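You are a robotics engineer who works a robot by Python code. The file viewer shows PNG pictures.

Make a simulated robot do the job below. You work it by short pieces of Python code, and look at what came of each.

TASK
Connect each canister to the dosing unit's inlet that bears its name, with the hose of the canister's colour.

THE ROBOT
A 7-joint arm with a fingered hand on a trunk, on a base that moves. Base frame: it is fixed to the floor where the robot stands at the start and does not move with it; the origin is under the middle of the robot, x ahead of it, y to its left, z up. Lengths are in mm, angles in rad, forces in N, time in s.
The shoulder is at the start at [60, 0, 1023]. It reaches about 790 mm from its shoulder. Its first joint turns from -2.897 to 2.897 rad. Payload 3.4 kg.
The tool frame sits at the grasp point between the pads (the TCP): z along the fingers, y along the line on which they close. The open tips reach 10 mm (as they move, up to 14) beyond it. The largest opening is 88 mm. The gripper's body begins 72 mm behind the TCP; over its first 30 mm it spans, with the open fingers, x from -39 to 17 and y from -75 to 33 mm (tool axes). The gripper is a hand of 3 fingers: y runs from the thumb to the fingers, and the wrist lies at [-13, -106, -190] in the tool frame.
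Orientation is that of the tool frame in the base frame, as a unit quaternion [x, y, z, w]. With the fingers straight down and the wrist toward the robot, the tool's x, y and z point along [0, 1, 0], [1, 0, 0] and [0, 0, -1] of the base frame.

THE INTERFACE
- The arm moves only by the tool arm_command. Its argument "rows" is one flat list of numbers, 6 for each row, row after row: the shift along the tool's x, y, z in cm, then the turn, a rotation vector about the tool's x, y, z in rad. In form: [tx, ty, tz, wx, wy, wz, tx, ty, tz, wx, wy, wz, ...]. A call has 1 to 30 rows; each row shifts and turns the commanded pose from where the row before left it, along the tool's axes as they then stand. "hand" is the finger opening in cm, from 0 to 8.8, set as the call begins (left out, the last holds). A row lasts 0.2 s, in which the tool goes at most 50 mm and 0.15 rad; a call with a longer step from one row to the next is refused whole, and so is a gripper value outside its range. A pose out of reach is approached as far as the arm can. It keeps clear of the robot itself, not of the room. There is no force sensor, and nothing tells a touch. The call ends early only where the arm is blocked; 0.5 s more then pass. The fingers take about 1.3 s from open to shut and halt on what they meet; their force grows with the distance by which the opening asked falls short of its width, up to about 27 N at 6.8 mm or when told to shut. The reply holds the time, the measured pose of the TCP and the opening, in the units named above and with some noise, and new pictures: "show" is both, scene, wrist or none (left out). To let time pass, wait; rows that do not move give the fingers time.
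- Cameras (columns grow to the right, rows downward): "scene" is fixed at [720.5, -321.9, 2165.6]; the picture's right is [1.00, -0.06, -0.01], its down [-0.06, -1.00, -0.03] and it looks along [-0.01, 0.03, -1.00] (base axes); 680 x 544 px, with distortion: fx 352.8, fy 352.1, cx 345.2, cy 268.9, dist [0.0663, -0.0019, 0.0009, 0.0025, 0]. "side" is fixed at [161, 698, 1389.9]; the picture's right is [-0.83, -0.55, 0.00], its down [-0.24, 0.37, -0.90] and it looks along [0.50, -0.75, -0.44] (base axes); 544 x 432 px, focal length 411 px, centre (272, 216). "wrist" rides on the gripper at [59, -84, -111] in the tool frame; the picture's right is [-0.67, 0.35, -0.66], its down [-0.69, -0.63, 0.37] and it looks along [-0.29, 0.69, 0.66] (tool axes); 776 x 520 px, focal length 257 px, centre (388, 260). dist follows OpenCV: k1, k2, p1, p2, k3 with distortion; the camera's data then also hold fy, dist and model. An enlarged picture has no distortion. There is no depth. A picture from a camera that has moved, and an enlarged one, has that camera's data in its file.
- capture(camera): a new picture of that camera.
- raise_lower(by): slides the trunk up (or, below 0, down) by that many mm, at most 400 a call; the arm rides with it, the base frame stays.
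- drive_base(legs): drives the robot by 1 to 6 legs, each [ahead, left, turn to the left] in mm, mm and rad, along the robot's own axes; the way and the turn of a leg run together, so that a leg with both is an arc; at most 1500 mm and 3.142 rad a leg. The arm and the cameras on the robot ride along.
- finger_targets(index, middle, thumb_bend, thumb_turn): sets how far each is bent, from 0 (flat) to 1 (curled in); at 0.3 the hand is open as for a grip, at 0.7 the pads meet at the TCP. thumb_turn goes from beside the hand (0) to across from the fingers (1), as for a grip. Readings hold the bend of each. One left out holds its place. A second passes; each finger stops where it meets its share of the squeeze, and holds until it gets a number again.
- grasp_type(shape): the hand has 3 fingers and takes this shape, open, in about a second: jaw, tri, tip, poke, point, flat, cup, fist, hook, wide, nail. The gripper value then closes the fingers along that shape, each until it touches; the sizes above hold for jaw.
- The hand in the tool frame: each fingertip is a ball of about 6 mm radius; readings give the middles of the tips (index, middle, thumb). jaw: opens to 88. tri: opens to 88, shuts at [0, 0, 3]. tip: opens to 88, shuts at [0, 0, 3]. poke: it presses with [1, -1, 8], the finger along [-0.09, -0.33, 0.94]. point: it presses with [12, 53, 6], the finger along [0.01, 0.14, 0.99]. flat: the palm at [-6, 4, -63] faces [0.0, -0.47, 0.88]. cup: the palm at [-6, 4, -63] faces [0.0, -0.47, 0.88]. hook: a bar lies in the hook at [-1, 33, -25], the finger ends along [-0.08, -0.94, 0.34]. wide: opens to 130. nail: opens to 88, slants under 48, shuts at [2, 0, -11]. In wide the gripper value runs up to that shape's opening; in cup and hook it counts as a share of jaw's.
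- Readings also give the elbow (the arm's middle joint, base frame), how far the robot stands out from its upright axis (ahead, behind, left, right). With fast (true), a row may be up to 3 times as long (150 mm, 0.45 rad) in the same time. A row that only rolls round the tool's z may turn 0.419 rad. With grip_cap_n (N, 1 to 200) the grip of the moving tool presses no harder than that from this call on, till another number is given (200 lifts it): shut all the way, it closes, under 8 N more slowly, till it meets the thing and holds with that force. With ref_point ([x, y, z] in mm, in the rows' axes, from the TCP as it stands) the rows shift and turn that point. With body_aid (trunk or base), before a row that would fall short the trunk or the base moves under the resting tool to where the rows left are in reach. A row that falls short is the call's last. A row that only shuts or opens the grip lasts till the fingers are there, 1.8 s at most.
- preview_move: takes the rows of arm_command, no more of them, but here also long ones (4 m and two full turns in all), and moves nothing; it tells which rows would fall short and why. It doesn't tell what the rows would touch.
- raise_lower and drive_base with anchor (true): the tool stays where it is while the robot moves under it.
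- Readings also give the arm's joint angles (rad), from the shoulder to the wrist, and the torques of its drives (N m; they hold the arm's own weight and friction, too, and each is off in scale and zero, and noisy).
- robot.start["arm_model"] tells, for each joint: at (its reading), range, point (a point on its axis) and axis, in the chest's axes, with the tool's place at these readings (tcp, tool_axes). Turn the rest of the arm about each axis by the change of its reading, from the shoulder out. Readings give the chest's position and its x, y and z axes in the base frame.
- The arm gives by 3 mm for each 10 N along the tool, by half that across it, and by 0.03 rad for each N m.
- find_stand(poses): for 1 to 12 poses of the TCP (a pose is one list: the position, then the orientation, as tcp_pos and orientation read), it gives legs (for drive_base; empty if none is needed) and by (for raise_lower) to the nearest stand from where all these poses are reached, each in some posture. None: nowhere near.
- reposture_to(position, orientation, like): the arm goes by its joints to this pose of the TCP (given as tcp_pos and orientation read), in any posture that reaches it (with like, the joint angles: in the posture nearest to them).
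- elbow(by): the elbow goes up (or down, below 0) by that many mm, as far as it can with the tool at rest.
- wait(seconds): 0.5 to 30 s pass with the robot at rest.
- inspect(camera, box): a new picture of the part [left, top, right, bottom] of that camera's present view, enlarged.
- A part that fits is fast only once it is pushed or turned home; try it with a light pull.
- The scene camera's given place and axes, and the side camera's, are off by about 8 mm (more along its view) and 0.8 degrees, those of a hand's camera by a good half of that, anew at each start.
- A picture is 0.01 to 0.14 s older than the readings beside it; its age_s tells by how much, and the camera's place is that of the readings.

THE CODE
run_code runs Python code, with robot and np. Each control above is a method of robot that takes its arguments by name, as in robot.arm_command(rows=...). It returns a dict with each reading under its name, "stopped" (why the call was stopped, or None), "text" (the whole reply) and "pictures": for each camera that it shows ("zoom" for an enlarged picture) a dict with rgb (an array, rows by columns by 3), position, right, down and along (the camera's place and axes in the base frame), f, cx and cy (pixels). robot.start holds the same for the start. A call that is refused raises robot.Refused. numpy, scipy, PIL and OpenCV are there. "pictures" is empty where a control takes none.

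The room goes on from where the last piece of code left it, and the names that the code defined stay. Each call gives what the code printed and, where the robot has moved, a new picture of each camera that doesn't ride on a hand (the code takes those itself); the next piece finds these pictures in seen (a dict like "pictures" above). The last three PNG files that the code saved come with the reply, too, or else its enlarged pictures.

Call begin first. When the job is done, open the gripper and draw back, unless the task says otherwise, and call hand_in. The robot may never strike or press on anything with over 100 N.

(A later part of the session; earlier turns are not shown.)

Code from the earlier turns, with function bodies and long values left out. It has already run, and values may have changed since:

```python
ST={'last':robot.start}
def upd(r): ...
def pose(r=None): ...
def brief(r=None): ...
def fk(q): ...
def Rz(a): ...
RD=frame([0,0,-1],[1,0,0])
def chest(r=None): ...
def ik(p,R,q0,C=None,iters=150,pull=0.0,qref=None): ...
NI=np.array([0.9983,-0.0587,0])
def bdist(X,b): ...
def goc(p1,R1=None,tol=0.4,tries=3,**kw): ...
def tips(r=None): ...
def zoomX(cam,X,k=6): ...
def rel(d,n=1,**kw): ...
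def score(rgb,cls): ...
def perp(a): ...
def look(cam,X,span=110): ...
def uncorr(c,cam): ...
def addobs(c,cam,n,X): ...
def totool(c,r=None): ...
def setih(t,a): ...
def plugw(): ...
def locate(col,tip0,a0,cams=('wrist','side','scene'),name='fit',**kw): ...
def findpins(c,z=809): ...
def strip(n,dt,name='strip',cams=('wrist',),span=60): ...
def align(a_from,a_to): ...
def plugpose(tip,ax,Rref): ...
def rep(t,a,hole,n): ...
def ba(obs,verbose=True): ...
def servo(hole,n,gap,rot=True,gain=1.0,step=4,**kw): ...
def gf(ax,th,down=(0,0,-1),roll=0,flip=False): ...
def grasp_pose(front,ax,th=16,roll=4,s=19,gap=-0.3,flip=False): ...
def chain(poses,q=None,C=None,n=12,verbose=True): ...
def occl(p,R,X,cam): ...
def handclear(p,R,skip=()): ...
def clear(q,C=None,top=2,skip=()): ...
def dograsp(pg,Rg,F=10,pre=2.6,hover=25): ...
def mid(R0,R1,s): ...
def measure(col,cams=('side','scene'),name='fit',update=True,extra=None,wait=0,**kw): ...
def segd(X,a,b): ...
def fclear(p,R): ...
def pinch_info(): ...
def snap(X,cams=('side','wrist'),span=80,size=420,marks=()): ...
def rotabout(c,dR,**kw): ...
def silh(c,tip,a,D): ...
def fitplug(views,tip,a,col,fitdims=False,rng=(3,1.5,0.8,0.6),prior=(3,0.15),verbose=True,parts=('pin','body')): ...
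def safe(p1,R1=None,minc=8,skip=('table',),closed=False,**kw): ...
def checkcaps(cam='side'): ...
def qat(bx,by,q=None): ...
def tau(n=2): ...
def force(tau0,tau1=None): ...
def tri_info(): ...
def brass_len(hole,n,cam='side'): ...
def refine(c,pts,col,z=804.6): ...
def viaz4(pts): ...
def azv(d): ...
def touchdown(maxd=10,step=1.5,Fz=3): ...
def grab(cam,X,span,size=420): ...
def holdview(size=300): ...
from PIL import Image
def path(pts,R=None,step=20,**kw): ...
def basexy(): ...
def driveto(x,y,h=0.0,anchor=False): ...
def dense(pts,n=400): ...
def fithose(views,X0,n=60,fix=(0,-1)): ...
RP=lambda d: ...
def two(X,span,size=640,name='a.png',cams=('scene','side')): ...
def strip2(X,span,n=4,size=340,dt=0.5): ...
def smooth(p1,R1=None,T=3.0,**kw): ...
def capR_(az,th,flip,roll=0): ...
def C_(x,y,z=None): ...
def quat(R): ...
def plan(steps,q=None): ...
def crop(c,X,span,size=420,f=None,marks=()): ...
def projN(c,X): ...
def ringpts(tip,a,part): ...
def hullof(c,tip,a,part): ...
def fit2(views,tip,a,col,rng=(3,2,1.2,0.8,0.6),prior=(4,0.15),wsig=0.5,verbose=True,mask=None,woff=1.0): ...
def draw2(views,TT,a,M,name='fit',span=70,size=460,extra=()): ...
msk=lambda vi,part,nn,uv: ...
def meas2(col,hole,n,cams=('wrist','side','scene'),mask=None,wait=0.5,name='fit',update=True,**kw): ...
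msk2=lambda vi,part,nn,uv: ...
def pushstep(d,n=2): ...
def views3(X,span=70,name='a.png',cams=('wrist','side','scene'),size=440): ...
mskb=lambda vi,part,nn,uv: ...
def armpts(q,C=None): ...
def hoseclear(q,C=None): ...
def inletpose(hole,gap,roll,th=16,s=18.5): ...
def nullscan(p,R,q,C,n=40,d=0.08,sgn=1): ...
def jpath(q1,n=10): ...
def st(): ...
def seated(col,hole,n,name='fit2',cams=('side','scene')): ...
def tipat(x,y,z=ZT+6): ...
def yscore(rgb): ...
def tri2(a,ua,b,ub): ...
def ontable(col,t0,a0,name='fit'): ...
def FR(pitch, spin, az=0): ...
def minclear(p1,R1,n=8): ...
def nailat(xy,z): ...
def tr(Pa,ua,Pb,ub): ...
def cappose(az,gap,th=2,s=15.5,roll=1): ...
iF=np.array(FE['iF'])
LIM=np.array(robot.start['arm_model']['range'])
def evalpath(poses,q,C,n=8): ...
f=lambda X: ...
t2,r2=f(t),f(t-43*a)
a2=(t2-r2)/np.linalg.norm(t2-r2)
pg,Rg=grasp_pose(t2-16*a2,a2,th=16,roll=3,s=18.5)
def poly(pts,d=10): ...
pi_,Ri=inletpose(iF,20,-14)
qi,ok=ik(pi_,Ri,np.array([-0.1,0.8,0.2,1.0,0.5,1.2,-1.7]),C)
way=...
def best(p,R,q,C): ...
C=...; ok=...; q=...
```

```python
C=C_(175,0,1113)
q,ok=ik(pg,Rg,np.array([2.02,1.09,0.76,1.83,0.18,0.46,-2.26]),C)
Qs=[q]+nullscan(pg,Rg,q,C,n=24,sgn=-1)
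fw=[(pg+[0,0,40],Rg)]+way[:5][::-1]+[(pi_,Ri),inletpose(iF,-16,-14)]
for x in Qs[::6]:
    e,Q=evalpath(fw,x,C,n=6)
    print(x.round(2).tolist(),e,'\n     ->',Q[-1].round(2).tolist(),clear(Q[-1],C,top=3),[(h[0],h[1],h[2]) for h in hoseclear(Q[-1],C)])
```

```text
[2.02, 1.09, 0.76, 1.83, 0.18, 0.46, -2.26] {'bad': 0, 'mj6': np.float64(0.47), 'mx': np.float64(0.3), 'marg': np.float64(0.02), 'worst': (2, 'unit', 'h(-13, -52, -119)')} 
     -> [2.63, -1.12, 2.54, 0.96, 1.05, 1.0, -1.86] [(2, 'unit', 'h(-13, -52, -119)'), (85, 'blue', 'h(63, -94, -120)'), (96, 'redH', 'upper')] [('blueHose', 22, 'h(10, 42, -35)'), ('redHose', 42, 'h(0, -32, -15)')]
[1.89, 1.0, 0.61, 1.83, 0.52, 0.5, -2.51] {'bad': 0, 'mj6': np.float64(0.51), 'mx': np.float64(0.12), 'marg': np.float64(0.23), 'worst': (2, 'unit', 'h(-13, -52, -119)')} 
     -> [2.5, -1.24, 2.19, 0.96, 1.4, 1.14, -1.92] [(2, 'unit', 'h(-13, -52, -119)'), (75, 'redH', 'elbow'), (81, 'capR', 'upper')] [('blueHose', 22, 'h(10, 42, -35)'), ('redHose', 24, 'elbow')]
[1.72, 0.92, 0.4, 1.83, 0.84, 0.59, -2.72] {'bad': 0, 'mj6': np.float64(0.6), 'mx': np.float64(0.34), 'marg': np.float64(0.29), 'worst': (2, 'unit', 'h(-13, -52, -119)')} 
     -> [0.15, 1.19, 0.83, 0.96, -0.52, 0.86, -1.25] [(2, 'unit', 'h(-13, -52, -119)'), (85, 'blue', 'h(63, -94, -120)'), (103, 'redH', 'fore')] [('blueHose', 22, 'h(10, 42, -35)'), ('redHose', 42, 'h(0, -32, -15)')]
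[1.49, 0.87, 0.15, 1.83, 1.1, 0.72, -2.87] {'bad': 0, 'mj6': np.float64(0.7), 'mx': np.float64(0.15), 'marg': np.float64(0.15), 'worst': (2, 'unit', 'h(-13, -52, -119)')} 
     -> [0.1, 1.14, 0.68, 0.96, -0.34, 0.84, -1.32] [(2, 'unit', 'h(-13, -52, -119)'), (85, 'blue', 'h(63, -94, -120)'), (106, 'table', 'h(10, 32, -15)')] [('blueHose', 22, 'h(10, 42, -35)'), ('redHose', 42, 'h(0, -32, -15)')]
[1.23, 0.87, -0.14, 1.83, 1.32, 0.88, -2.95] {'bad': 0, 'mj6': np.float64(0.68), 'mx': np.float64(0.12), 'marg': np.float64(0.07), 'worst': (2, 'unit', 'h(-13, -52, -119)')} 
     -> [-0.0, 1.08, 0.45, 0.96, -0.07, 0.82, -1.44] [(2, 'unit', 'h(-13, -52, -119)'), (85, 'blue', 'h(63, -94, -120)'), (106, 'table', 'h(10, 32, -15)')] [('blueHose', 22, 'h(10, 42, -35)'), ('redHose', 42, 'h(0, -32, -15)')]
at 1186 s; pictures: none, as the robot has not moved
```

```python
qg,ok=ik(pg,Rg,np.array([1.58,0.88,0.24,1.83,1.0,0.67,-2.82]),C);print(qg.round(2).tolist(),ok)
qhov=chain([(pg+[0,0,50],Rg)],qg,C)
qhi=chain([((450,-345,950),Rg),((460,-340,1140),Rg)],qhov,C)
p,R=pose()
q1=plan([((440,-350,930),Rz(-10)@RP(10)),((420,-420,1120),Rz(-10)@RP(5))])
cp_,cR_=chest()
t_,R_,_,_=fk(qhi);print(cR_@t_+cp_)
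for s in np.linspace(0,1,11):
    x=q1+(qhi-q1)*s;t_,_,_,_=fk(x);print(round(s,1),(cR_@t_+cp_).round(),clear(x,top=1))
```

```text
[1.58, 0.89, 0.25, 1.83, 1.01, 0.67, -2.82] True
[1.56, 0.72, 0.24, 1.89, 0.97, 0.74, -2.71] fail 0 minj6 0.67 maxstep 0.01 worst (17, 'table', 'h(0, -32, -15)', 0.08) end [(63, 'table', 'h(0, -32, -15)'), (69, 'board', 'h(0, -32, -15)')]
[1.53, 0.42, 0.24, 2.0, 0.92, 0.85, -2.51] fail 0 minj6 0.74 maxstep 0.03 worst (70, 'table', 'h(0, -32, -15)', 0.08) end [(87, 'card2', 'h(-12, 42, -35)'), (107, 'tall', 'h(0, -32, -15)')]
[1.5, 0.09, 0.22, 1.75, 0.76, 1.24, -2.03] fail 0 minj6 0.88 maxstep 0.04 worst (88, 'card2', 'h(-12, 42, -35)', 0.08) end [(158, 'red', 'upper'), (172, 'capR', 'upper')]
[0.14, 0.37, 0.36, 2.26, 0.92, -0.45, -0.72] fail 0 minj6 0.43 maxstep 0.04 worst (35, 'yel', 'h(63, -94, -120)', 0.08) end [(86, 'tall', 'h(-14, 30, -72)'), (90, 'yel', 'h(63, -94, -120)')]
[-0.29, -0.16, -0.3, 2.08, 2.84, -0.5, -2.79] fail 0 minj6 0.21 maxstep 0.33 worst (68, 'tall', 'h(-10, 32, -15)', 0.33) end [(136, 'tall', 'h(-10, 32, -15)'), (190, 'card2', 'h(10, 32, -15)')]
[ 220.7 -739.4 1142.2]
0.0 [ 420. -420. 1120.] [(136, 'tall', 'h(-10, 32, -15)')]
0.1 [ 451. -487. 1151.] [(157, 'tall', 'h(0, -32, -15)')]
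0.2 [ 468. -545. 1184.] [(180, 'tall', 'h(0, -32, -15)')]
0.3 [ 474. -592. 1212.] [(203, 'tall', 'h(0, -32, -15)')]
0.4 [ 471. -630. 1231.] [(219, 'tall', 'h(0, -32, -15)')]
0.5 [ 459. -660. 1238.] [(227, 'tall', 'h(0, -32, -15)')]
0.6 [ 436. -684. 1232.] [(226, 'tall', 'h(0, -32, -15)')]
0.7 [ 402. -705. 1215.] [(222, 'tall', 'h(0, -32, -15)')]
0.8 [ 355. -723. 1192.] [(215, 'tall', 'h(10, 32, -15)')]
0.9 [ 294. -735. 1165.] [(217, 'tall', 'h(10, 32, -15)')]
1.0 [ 221. -739. 1142.] [(214, 'tank', 'h(-10, 32, -15)')]
at 1186 s; pictures: none, as the robot has not moved
```

```python
path([((440,-350,930),Rz(-10)@RP(10))],step=20)
pA,RA=np.array([440,-390,1120.]),Rz(20)@RD
qA,ok=ik(pA,RA,np.array([0.3,0.0,0.2,2.0,0.6,0.7,-1.0]));print(qA.round(2).tolist(),ok);jpath(qA,5)
r=upd(robot.reposture_to(position=[float(x) for x in pA],orientation=[float(x) for x in quat(RA)],like=[float(x) for x in qA]));brief()
cp_,cR_=chest();t_,R_,_,_=fk(qhi);pB,RB=cR_@t_+cp_,cR_@R_
jpath(qhi,5)
```

```text
t 1188.0 p [ 442.  -351.2  929.9] w 33.7 stop None q [0.15, 0.38, 0.36, 2.24, 0.95, -0.44, -0.74] elb [124.1, -407.3, 1344.9]
   err [ 2.  -1.2 -0.1]
[0.3, 0.03, 0.2, 1.86, 0.41, 0.7, -0.7] True
0.0 [ 443. -353.  930.] [(82, 'tall', 'h(-14, 30, -72)')] 371
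0.2 [ 465. -343.  967.] [(76, 'card2', 'h(-12, 42, -35)')] 346
0.4 [ 476. -342. 1007.] [(79, 'card2', 'h(-10, 32, -15)')] 336
0.6 [ 474. -349. 1046.] [(102, 'card2', 'h(-10, 32, -15)')] 340
0.8 [ 462. -366. 1083.] [(127, 'tall', 'h(0, -32, -15)')] 360
1.0 [ 440. -390. 1120.] [(150, 'tall', 'h(-10, 32, -15)')] 392
t 1189.8 p [ 439.5 -389.2 1120.9] w 33.8 stop None q [0.3, 0.03, 0.19, 1.86, 0.42, 0.7, -0.7] elb [39.1, -405.9, 1373.1]
0.0 [ 441. -392. 1122.] [(151, 'tall', 'h(-10, 32, -15)')] 393
0.2 [ 422. -482. 1120.] [(130, 'tall', 'h(10, 32, -15)')] 475
0.4 [ 388. -563. 1122.] [(135, 'tall', 'h(-10, 32, -15)')] 561
0.6 [ 342. -635. 1126.] [(154, 'tall', 'h(-10, 32, -15)')] 630
0.8 [ 285. -694. 1132.] [(191, 'tall', 'h(-10, 32, -15)')] 630
1.0 [ 221. -742. 1142.] [(214, 'tank', 'h(-10, 32, -15)')] 630
at 1190 s; pictures: scene, side
```

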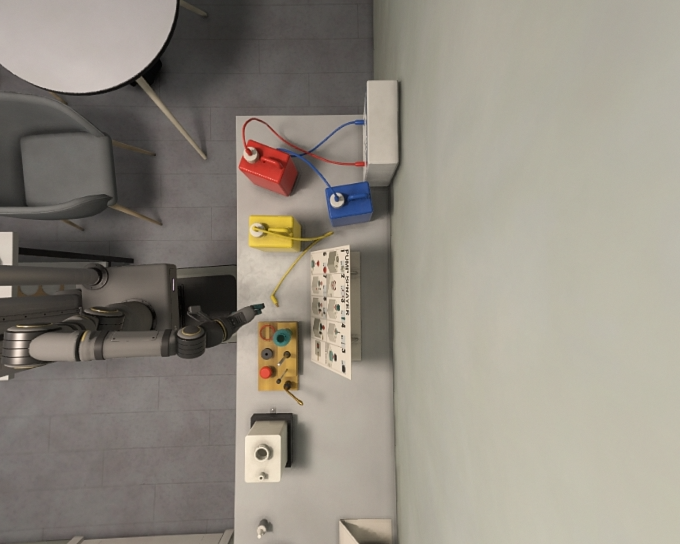

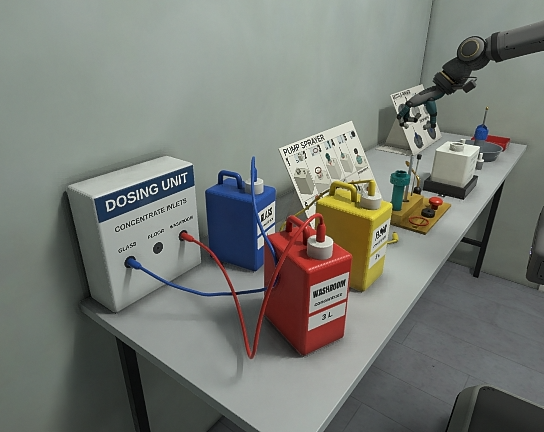

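```python
r=upd(robot.reposture_to(position=[float(x) for x in pB],orientation=[float(x) for x in quat(RB)],like=[float(x) for x in qhi]));brief()
driveto(110,-15)
driveto(173,-5)
upd(robot.grasp_type(shape='tri'))
q=plan([((450,-345,950),Rg),(pg+[0,0,50],Rg),(pg,Rg)]);print(chest())
```

```text
t 1192.8 p [ 222.8 -741.1 1141.9] w 33.8 stop None q [1.41, 0.09, 0.13, 1.74, 0.76, 1.25, -2.03] elb [14.2, -455.4, 1370.2]
[169.6, 384.0, 0.0] -> [104.3 -15.5  -0. ] None
t 1195.4 p [ 390.4 -359.4 1141.4] w 33.8 stop None q [1.41, 0.09, 0.13, 1.74, 0.76, 1.25, -2.03] elb [184.8, -74.1, 1374.5]
[68.68946565175287, 10.568694738550438, 0.001] -> [183.3  -6.7   0. ] None
t 1196.7 p [ 460.9 -347.7 1140.7] w 33.8 stop None q [1.41, 0.09, 0.13, 1.74, 0.76, 1.25, -2.03] elb [249.2, -64.4, 1367.6]
[1.45, 0.39, 0.15, 2.04, 0.98, 0.86, -2.55] fail 0 minj6 0.86 maxstep 0.05 worst (87, 'card2', 'h(-12, 42, -35)', 1.0) end [(87, 'card2', 'h(-12, 42, -35)'), (107, 'tall', 'h(0, -32, -15)')]
[1.49, 0.7, 0.16, 1.92, 1.06, 0.76, -2.77] fail 0 minj6 0.76 maxstep 0.03 worst (63, 'table', 'h(0, -32, -15)', 1.0) end [(63, 'table', 'h(0, -32, -15)'), (69, 'board', 'h(0, -32, -15)')]
[1.51, 0.86, 0.18, 1.86, 1.11, 0.69, -2.89] fail 0 minj6 0.69 maxstep 0.01 worst (13, 'table', 'h(0, -32, -15)', 1.0) end [(13, 'table', 'h(0, -32, -15)'), (64, 'board', 'h(-13, -52, -119)')]
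(array([ 175.6,   -8.2, 1113.9]), array([[ 1., -0., -0.],
       [ 0.,  1.,  0.],
       [ 0.,  0.,  1.]]))
at 1198 s; pictures: scene, side
```

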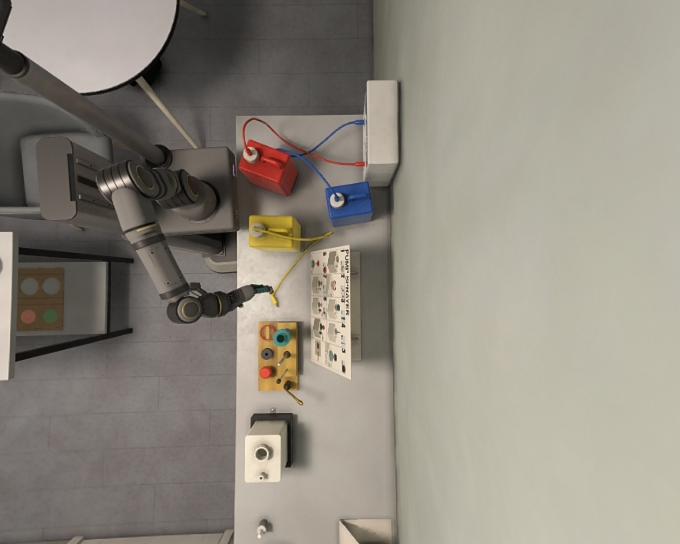

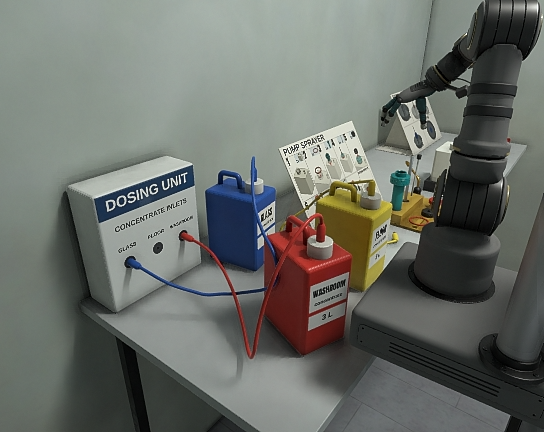

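```python
safe((450,-348,960),Rg,hand=2.6)
ph=pg+[4,-6,55]
qh,ok=ik(ph,Rg,np.array([1.66,0.74,0.36,1.89,0.85,0.7,-2.62]));print(qh.round(2).tolist(),ok);jpath(qh,3)
r=upd(robot.reposture_to(position=[float(x) for x in ph],orientation=[float(x) for x in quat(Rg)],like=[float(x) for x in qh]));brief()
t2n,a2n=ontable('Y',t2,a2);print(t2,a2.round(3).tolist(),t2n,a2n.round(3).tolist())
S=look('scene',np.array([452,-378,808.]),span=120);Image.fromarray(S['rgb']).save('a.png')
```

```text
t 1199.8 p [ 450.9 -348.1  962.1] w 25.8 stop None q [1.42, 0.37, 0.12, 2.01, 0.96, 0.89, -2.51] elb [258.8, -131.7, 1346.7]
   err [ 0.9 -0.1  2.1] [0.21, -0.0, -0.08]
   worst (88, 'card2', 'h(-12, 42, -35)', 1.0)
[1.67, 0.73, 0.37, 1.9, 0.87, 0.68, -2.64] True
0.0 [ 451. -349.  963.] [(87, 'card2', 'h(-12, 42, -35)')] 189
0.3 [ 447. -358.  928.] [(89, 'card2', 'h(-12, 42, -35)')] 189
0.7 [ 445. -365.  895.] [(80, 'tall', 'h(-13, -52, -119)')] 189
1.0 [ 445. -371.  866.] [(64, 'board', 'h(0, -32, -15)')] 189
t 1201.0 p [ 445.1 -372.4  866.3] w 25.4 stop None q [1.66, 0.73, 0.35, 1.89, 0.88, 0.68, -2.65] elb [233.9, -207.9, 1287.9]
tip [ 455.4 -398.5  807.5] axis [0.454, -0.889, -0.062] n [90] med 0.32 sd [0.62, 0.42, 0.71] [0.9, 1.0] woff [-0.0, 0.0]
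len 41.3
[ 456.1 -397.5  808.2] [0.415, -0.91, 0.0] [ 455.1 -398.9  808.2] [0.424, -0.906, 0.0]
at 1201 s; pictures: scene, side, fit.png, a.png
```

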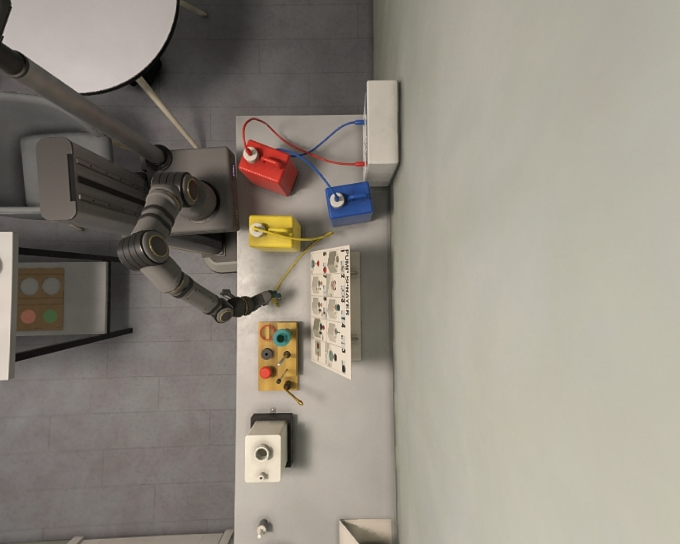

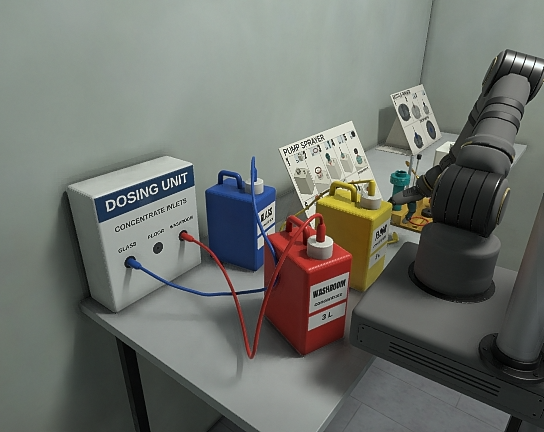

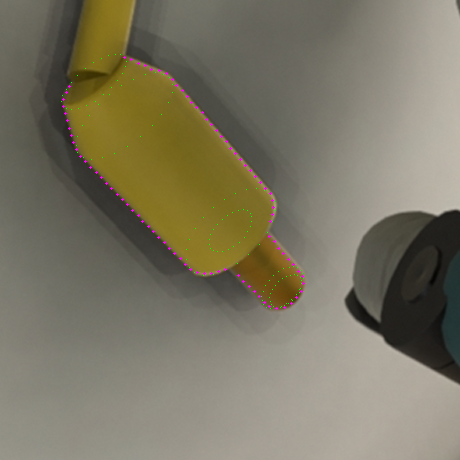

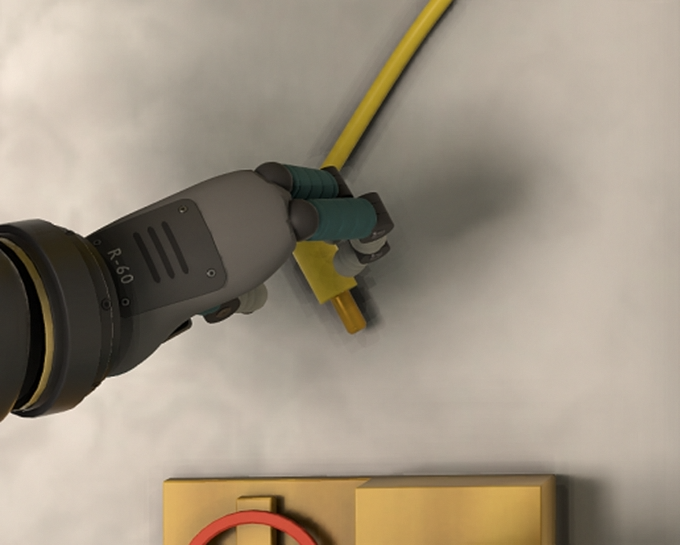

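```python
t2=(t2+2*t2n)/3;a2=(a2+a2n)/np.linalg.norm(a2+a2n)
pg,Rg=grasp_pose(t2-16*a2,a2,th=16,roll=3,s=18.2);print(pg)
safe(pg+[0,0,26],Rg,step=12)
goc(pg+[0,0,4],Rg,step=8)
tau0=touchdown()
print(ST['last']['fingertips'],[x.round(1).tolist() for x in tips()])
for x in tips(): d=x-t2;print('s %.1f lat %.1f'%(-d@a2-16,np.cross(a2,d)[2]))
Image.fromarray(np.hstack([grab('wrist',pg,90,560),grab('scene',pg,120,560)])).save('a.png')
```

```text
[ 440.6 -366.7  810.8]
t 1202.1 p [ 440.8 -364.9  836.6] w 25.4 stop None q [1.68, 0.82, 0.36, 1.89, 0.9, 0.64, -2.72] elb [227.0, -219.3, 1272.6]
   err [ 0.2  1.8 -0.2] [0.39, -0.1, -0.17]
   worst (63, 'board', 'h(0, -32, -15)', 0.17)
t 1204.8 p [ 440.6 -367.8  814.3] w 25.4 stop None q [1.68, 0.9, 0.36, 1.85, 0.9, 0.61, -2.76] elb [224.9, -230.3, 1251.0]
   err [ 0.  -1.1 -0.5] [0.44, -0.27, -0.24] [(16, 'table', 'h(0, -32, -15)'), (61, 'board', 'h(0, -44, -35)')]
touch [ 440.9 -366.6  812.4] [ 1.5 -0.5 -5.9] [809.1, 811.6, 809.5]
[[7.0, 19.0, 2.6], [-7.0, 19.2, 4.0], [0.0, -19.8, 1.8]] [[455.9, -353.1, 809.1], [461.7, -365.7, 811.6], [423.2, -375.2, 809.5]]
s 25.0 lat 19.4
s 11.1 lat 19.4
s 18.6 lat -19.5
at 1209 s; pictures: scene, side, a.png
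```

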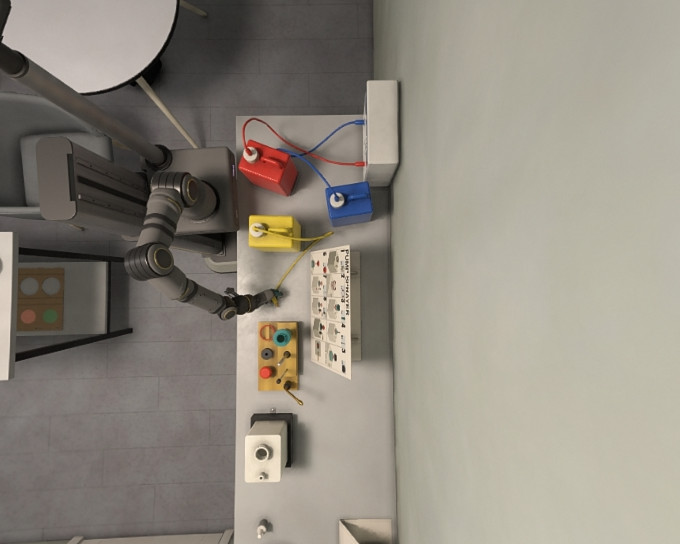

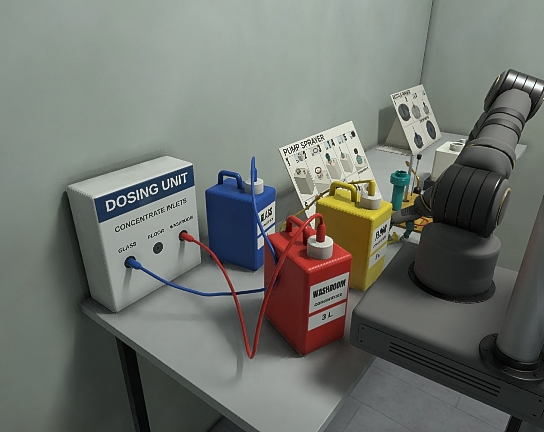

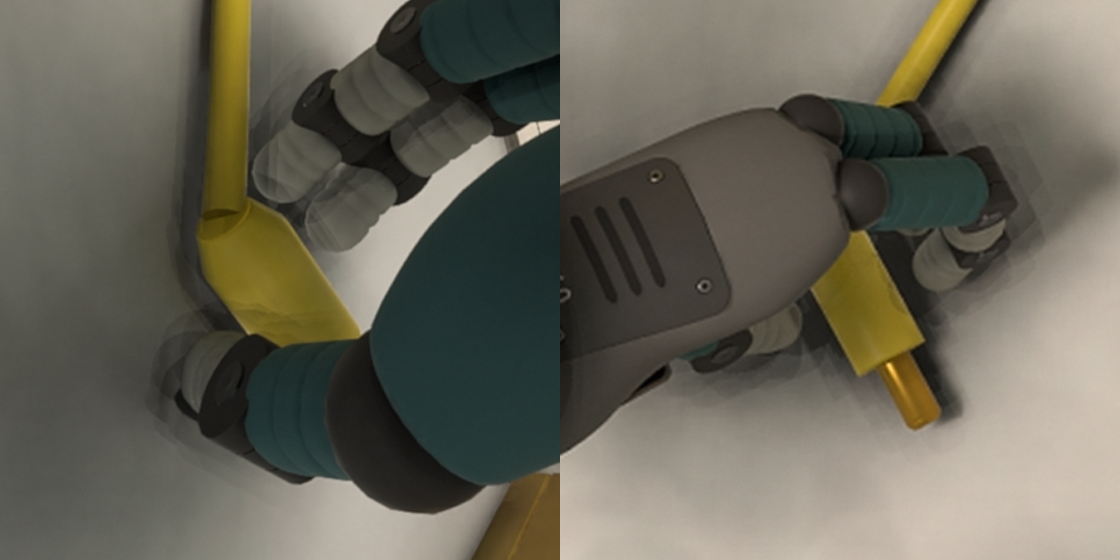

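```python
for i in range(2):
    rel([0,0,-1.3],n=2);F=force(tau0,tau(2));print(pose()[0].round(1),F.round(1),[round(float(x[2]),1) for x in tips()],ST['last']['fingertips'])
    if F[2]<-8: break
```

```text
[ 440.8 -366.7  812.3] [ 1.4 -0.5 -9.1] [808.6, 811.4, 809.8] [[7.2, 18.8, 2.9], [-7.0, 19.2, 4.0], [-0.3, -18.4, 1.6]]
at 1211 s; pictures: scene, side
```

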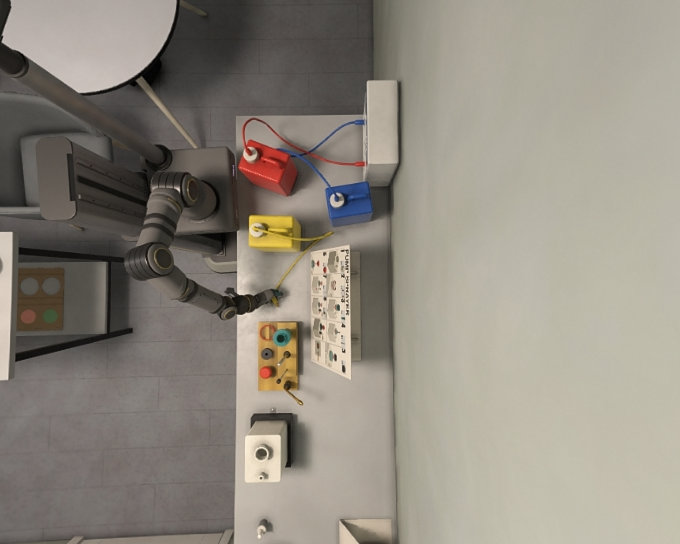

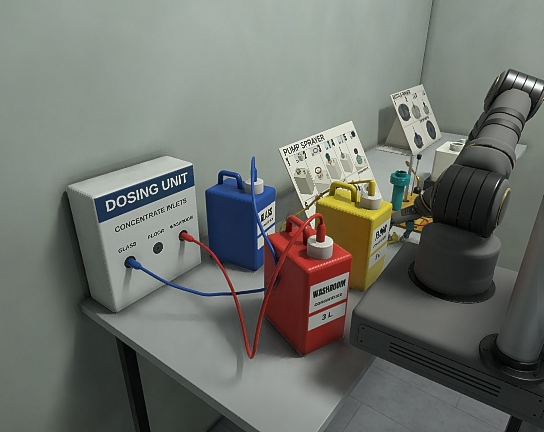

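```python
for F,n in [(6,5),(12,3),(16,3)]:
    r=upd(robot.arm_command(rows=[0.0]*6*n,hand=0.0,grip_cap_n=F));print(F,r['width'],r['fingertips'],[round(float(x[2]),1) for x in tips()])
setih(t2+[0,0,1.5],a2)
rel([0,0,17],n=4);brief();print(ST['last']['fingertips'])
t,a,V=meas2('Y',None,None,cams=('wrist','scene'));tri_info()
for i in range(3):
    upd(robot.wait(seconds=0.8));print(ST['last']['fingertips'],ST['last']['width'])
```

```text
6 10.1 [[8.3, 11.0, 3.8], [-7.9, 9.8, 3.7], [-0.5, -13.6, 1.9]] [808.0, 812.4, 810.6]
12 9.2 [[7.7, 10.4, 4.2], [-7.1, 9.9, 3.7], [-0.5, -13.6, 1.9]] [807.6, 812.1, 810.5]
16 8.2 [[6.9, 9.6, 3.7], [-7.6, 9.4, 3.7], [0.1, -13.3, 3.0]] [808.3, 812.2, 809.3]
t 1215.5 p [ 441.4 -366.3  824.8] w 8.2 stop None q [1.68, 0.86, 0.37, 1.87, 0.9, 0.62, -2.74] elb [226.0, -224.7, 1256.9]
[[8.1, 8.5, 4.2], [-7.7, 9.0, 2.2], [-0.9, -14.3, 3.3]]
tip [ 457.3 -397.2  820.1] axis [0.474, -0.881, -0.008] n [37, 64] med 0.41 sd [0.26, 0.15, 1.23] [0.3, 1.0] woff [0.12, 0.37]
in hand [-32.1   1.1  14. ] [-0.956, 0.063, 0.285] w 8.2
(s 24.7 beyond 2.1) (s 10.2 beyond -4.3) (s 17.8 beyond -1.3) theta 16.6 yaw 3.6 w 8.2
[[8.1, 8.5, 4.2], [-7.7, 9.0, 2.2], [0.0, -13.6, 2.7]] 8.9
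[[8.1, 8.5, 4.2], [-7.7, 9.0, 2.2], [0.0, -13.6, 2.7]] 9.0
[[8.1, 8.5, 4.2], [-7.7, 9.0, 2.2], [0.0, -13.6, 2.7]] 9.0
at 1219 s; pictures: scene, side, fit.png
```

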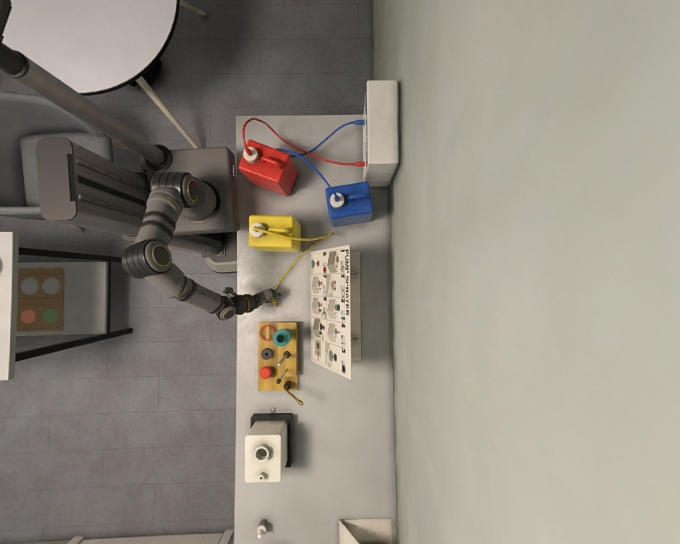

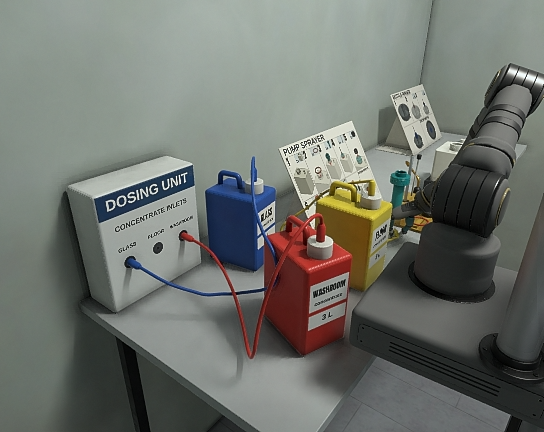

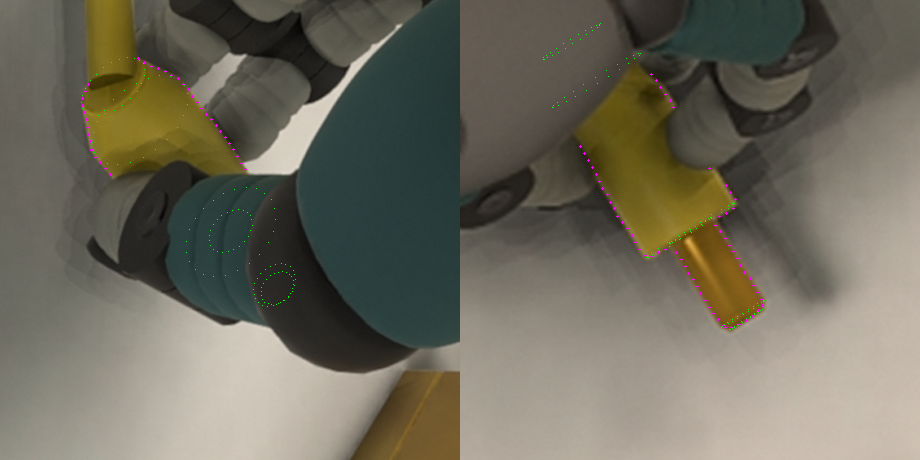

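```python
def wz():
    return robot.inspect(camera='wrist',box=[330,265,450,345])['pictures']['zoom']['rgb']
w0=wz();p,R=pose()
path([(p+[10,15,10],Rz(8)@R),(p+[-10,0,6],Rz(-6)@R),(p+[12,20,14],Rz(10)@R),(p+[0,0,10],R)],step=12)
upd(robot.wait(seconds=3));print(ST['last']['fingertips'],ST['last']['width'])
w1=wz()
Image.fromarray(np.hstack([w0,w1])).save('a.png')
m0,m1=score(w0,'Y')>0.55,score(w1,'Y')>0.55
Image.fromarray(np.dstack([m0,m1,m1]).astype(np.uint8)*255).save('b.png')
```

```text
t 1221.2 p [ 441.1 -366.7  836.5] w 7.9 stop None q [1.68, 0.82, 0.37, 1.88, 0.88, 0.64, -2.71] elb [223.9, -219.7, 1267.9]
   err [-1.1 -2.3  1.1]
[[8.1, 8.5, 4.2], [-7.8, 8.8, 2.8], [-0.2, -13.9, 3.7]] 7.5
at 1224 s; pictures: scene, side, a.png, b.png
```

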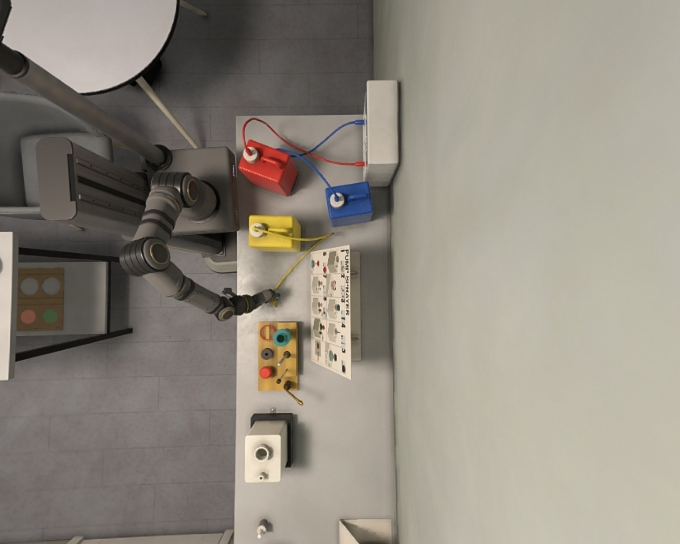

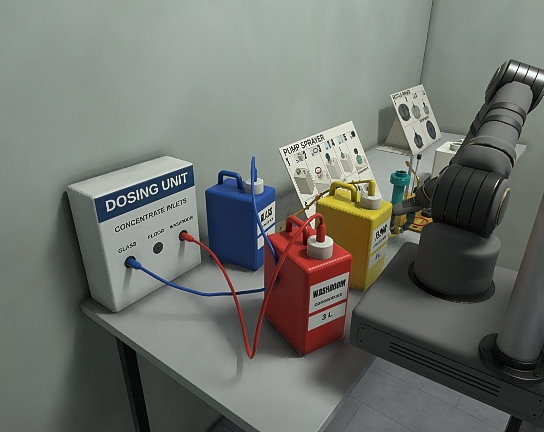

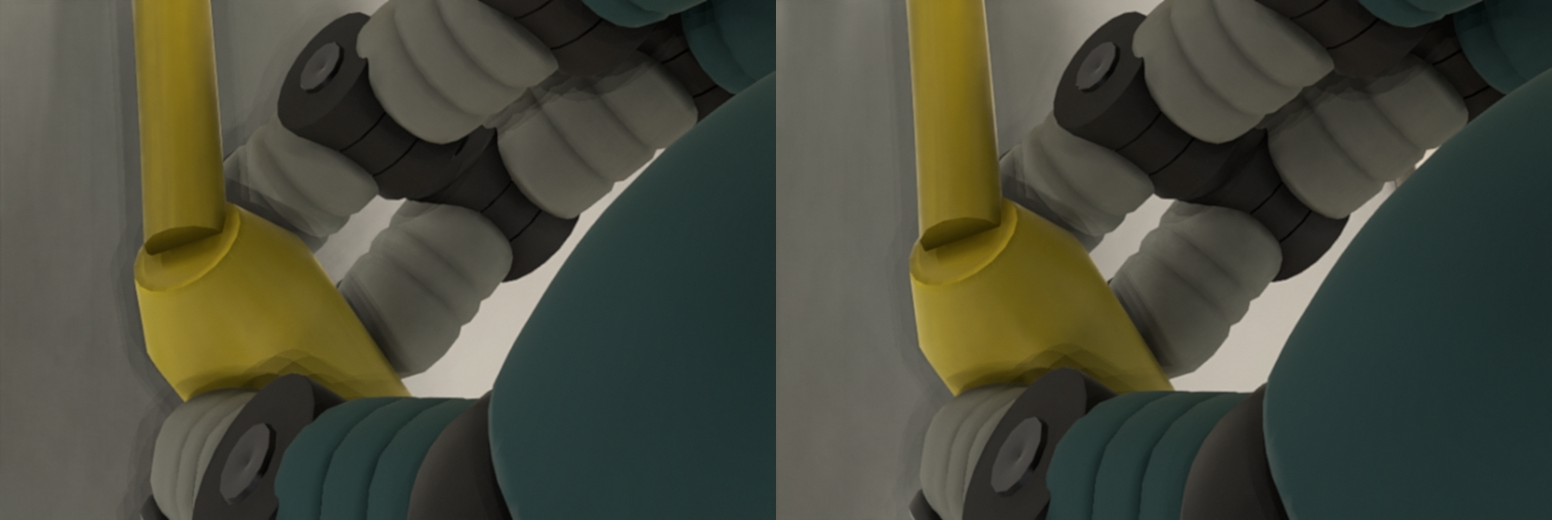

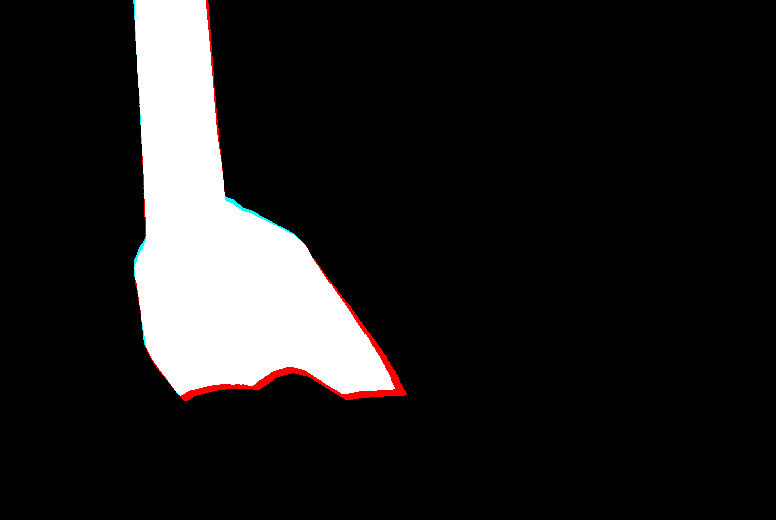

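```python
ms=[m1];out=[]
for i in range(3):
    upd(robot.wait(seconds=4));print(ST['last']['fingertips'],ST['last']['width'])
    w=wz();m=score(w,'Y')>0.55;out.append(np.dstack([ms[-1],m,m])[150:450,100:450]);ms.append(m)
Image.fromarray(np.hstack(out).astype(np.uint8)*255).save('b.png')
t,a,V=meas2('Y',None,None,cams=('wrist','scene'),wait=0);tri_info()
```

```text
[[8.1, 8.5, 4.2], [-7.8, 8.8, 2.8], [-0.2, -13.9, 3.7]] 7.5
[[8.1, 8.5, 4.2], [-7.3, 8.6, 3.0], [-1.6, -14.0, 3.5]] 7.6
[[8.1, 8.5, 4.2], [-7.3, 8.6, 3.0], [1.2, -14.0, 2.6]] 7.7
tip [ 455.8 -398.1  830.1] axis [0.437, -0.899, -0.03] n [34, 65] med 0.43 sd [0.3, 0.21, 1.39] [0.4, 1.4] woff [0.19, 0.03]
in hand [-31.9   0.   15.5] [-0.953, 0.021, 0.303] w 7.7
(s 25.4 beyond 1.4) (s 11.1 beyond -4.4) (s 19.7 beyond -2.2) theta 17.6 yaw 1.2 w 7.7
at 1236 s; pictures: scene, side, b.png, fit.png
```

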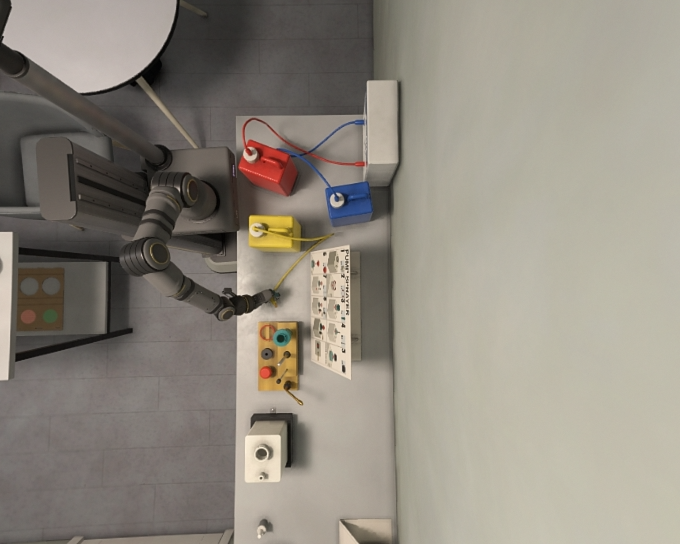

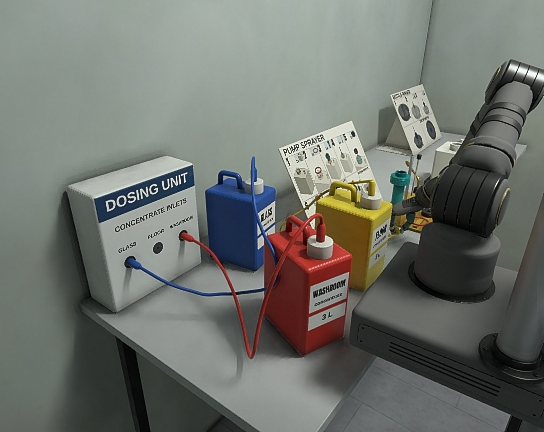

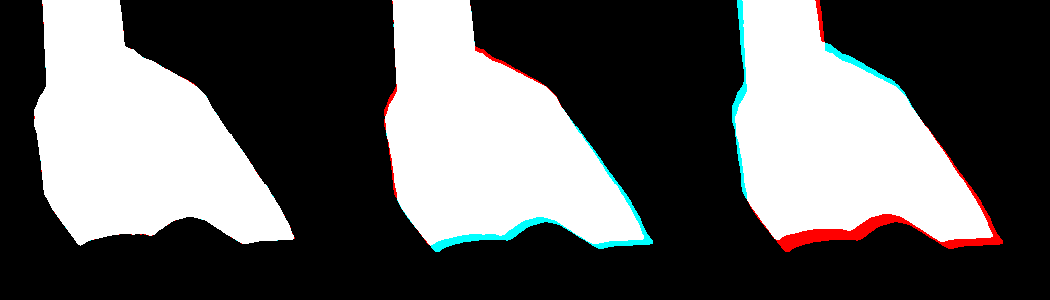

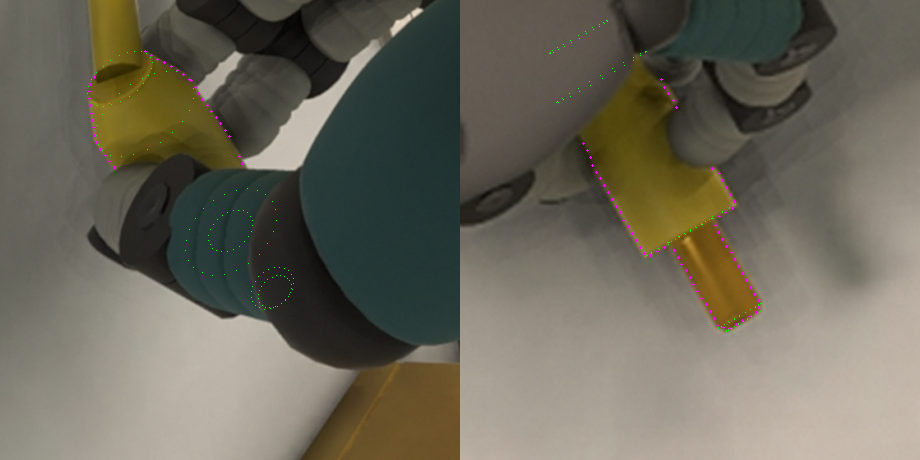

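```python
Rref=inletpose(iF,20,-14)[1]
pi_,Ri=plugpose(iF-NI*20,NI,Rref);print(pi_)
p,R=pose()
fw=[((470,-330,930),R),((550,-230,1110),mid(Ri,R,0.68)),((620,-110,1160),mid(Ri,R,0.45))]
fw2=[((645,20,1165),mid(Ri,R,0.25)),((690,160,1125),mid(Ri,R,0.03)),((735,178,1010),Ri),(pi_,Ri),plugpose(iF+NI*16,NI,Rref)]
q=plan(fw+fw2)
path(fw,step=16)
print(ST['last']['fingertips'],ST['last']['width'])
Image.fromarray(np.hstack([grab('scene',np.array([600,-80,950]),520,600),grab('side',np.array([600,-80,1000]),520,600)])).save('a.png')
```

```text
[771.  177.6 915. ]
[1.65, 0.46, 0.44, 2.07, 0.92, 0.7, -2.52] fail 0 minj6 0.64 maxstep 0.03 worst (46, 'table', 'h(0, -32, -15)', 0.08) end [(68, 'card2', 'h(-12, 42, -35)'), (97, 'yel', 'h(8, 30, -72)')]
[1.49, -0.03, 0.59, 1.96, 0.76, 1.09, -2.1] fail 0 minj6 0.72 maxstep 0.06 worst (56, 'card2', 'h(-10, 32, -15)', 0.33) end [(83, 'yelH', 'h(10, 32, -15)'), (111, 'yel', 'h(10, 32, -15)')]
[1.32, -0.09, 0.81, 1.82, 0.66, 1.13, -1.85] fail 0 minj6 1.10 maxstep 0.03 worst (81, 'yelH', 'h(10, 32, -15)', 0.08) end [(130, 'yelH', 'h(0, -32, -15)'), (143, 'card', 'h(0, -32, -15)')]
[1.17, -0.07, 1.06, 1.75, 0.53, 1.07, -1.64] fail 0 minj6 1.07 maxstep 0.03 worst (132, 'yelH', 'h(0, -32, -15)', 0.08) end [(150, 'redH', 'h(10, 32, -15)'), (163, 'capB', 'h(0, -32, -15)')]
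[0.5, 0.45, 1.03, 1.48, -0.18, 0.97, -1.13] fail 0 minj6 0.95 maxstep 0.08 worst (130, 'unit', 'h(-10, 32, -15)', 1.0) end [(130, 'unit', 'h(-10, 32, -15)'), (163, 'red', 'upper')]
[0.29, 0.75, 0.86, 1.42, -0.37, 0.77, -1.12] fail 0 minj6 0.77 maxstep 0.03 worst (78, 'unit', 'h(-10, 32, -15)', 1.0) end [(78, 'unit', 'h(-10, 32, -15)'), (94, 'redH', 'h(63, -94, -120)')]
[0.18, 1.01, 0.75, 1.26, -0.46, 0.67, -1.16] fail 0 minj6 0.67 maxstep 0.02 worst (42, 'unit', 'h(-10, 32, -15)', 1.0) end [(42, 'unit', 'h(-10, 32, -15)'), (75, 'red', 'h(63, -94, -120)')]
[0.11, 1.15, 0.75, 0.98, -0.46, 0.8, -1.24] fail 0 minj6 0.68 maxstep 0.03 worst (6, 'unit', 'h(-10, 32, -15)', 1.0) end [(6, 'unit', 'h(-10, 32, -15)'), (88, 'blue', 'h(63, -94, -120)')]
t 1243.4 p [ 620.1 -108.6 1160.1] w 7.7 stop None q [1.23, -0.08, 0.74, 1.81, 0.65, 1.12, -1.84] elb [264.3, -5.3, 1376.6]
   err [0.1 1.4 0.1]
[[8.1, 8.5, 4.2], [-7.3, 8.6, 3.0], [-0.9, -14.3, 3.6]] 7.7
at 1243 s; pictures: scene, side, a.png
```

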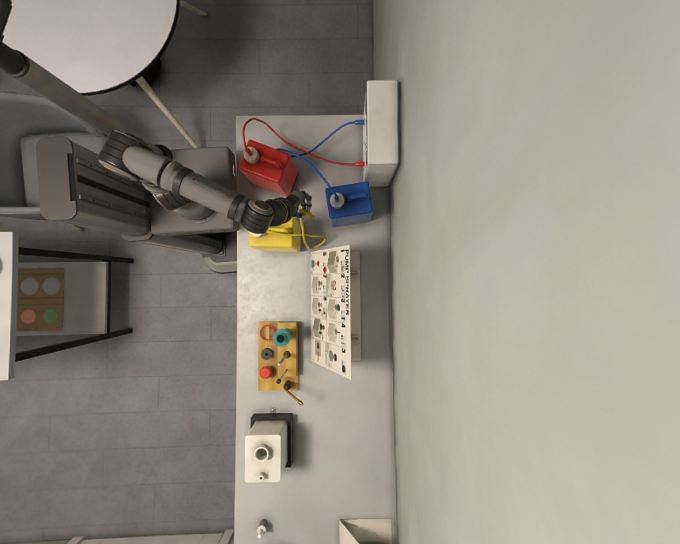

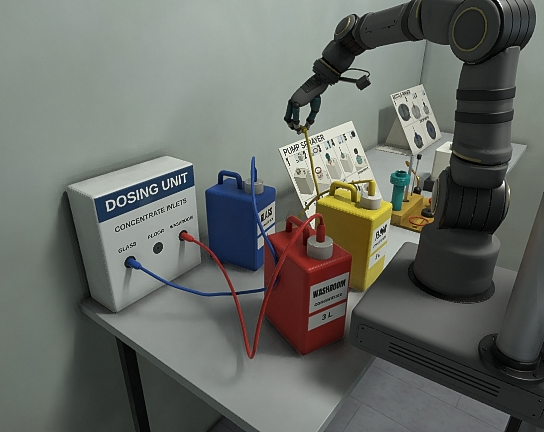

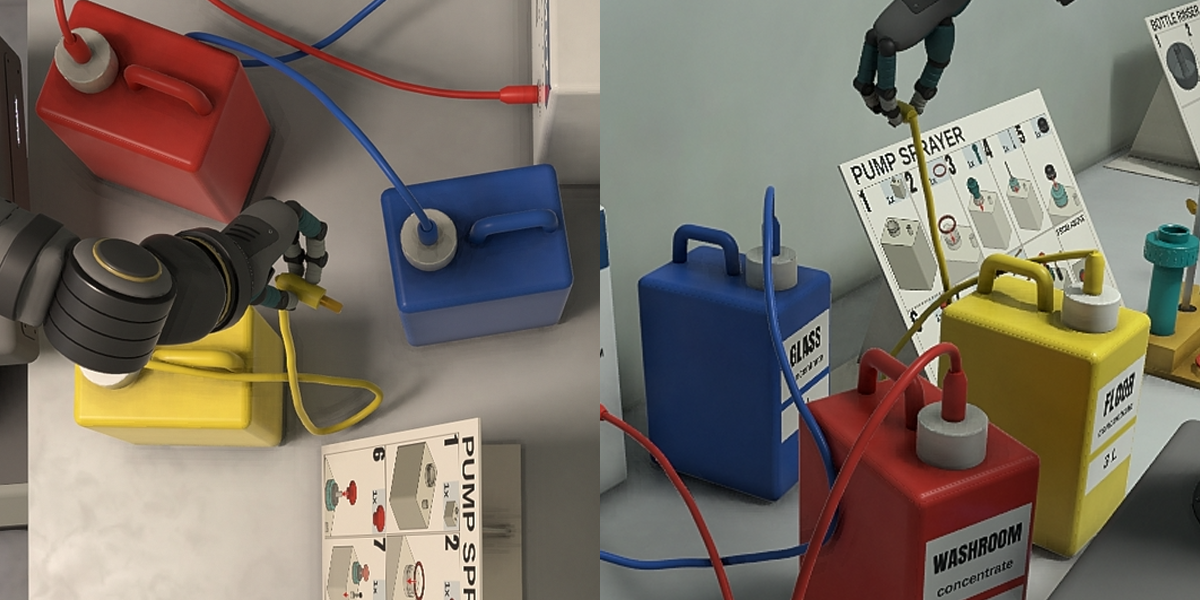

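```python
R=pose()[1]
pts=[((650,20,1185),fw2[0][1]),((685,130,1170),fw2[1][1])]
plan(pts)
path(pts,step=16)
print(ST['last']['fingertips'],ST['last']['width'])
Image.fromarray(np.hstack([grab('scene',np.array([620,0,950]),520,600),grab('side',np.array([620,0,1000]),520,600)])).save('a.png')
```

```text
[1.07, -0.04, 0.97, 1.68, 0.48, 1.12, -1.58] fail 0 minj6 1.12 maxstep 0.03 worst (134, 'yelH', 'h(0, -32, -15)', 0.08) end [(162, 'red', 'upper'), (169, 'redH', 'h(10, 32, -15)')]
[0.6, 0.36, 1.04, 1.42, -0.06, 1.1, -1.23] fail 0 minj6 1.07 maxstep 0.05 worst (155, 'unit', 'h(-10, 32, -15)', 1.0) end [(155, 'unit', 'h(-10, 32, -15)'), (162, 'red', 'upper')]
t 1247.8 p [ 687.1  130.2 1168.8] w 7.7 stop None q [0.6, 0.38, 1.05, 1.41, -0.06, 1.1, -1.23] elb [345.2, -44.9, 1350.0]
   err [ 2.1  0.2 -1.2]
[[8.1, 8.5, 4.2], [-7.3, 8.6, 3.0], [-0.1, -12.5, 2.9]] 7.7
at 1248 s; pictures: scene, side, a.png
```

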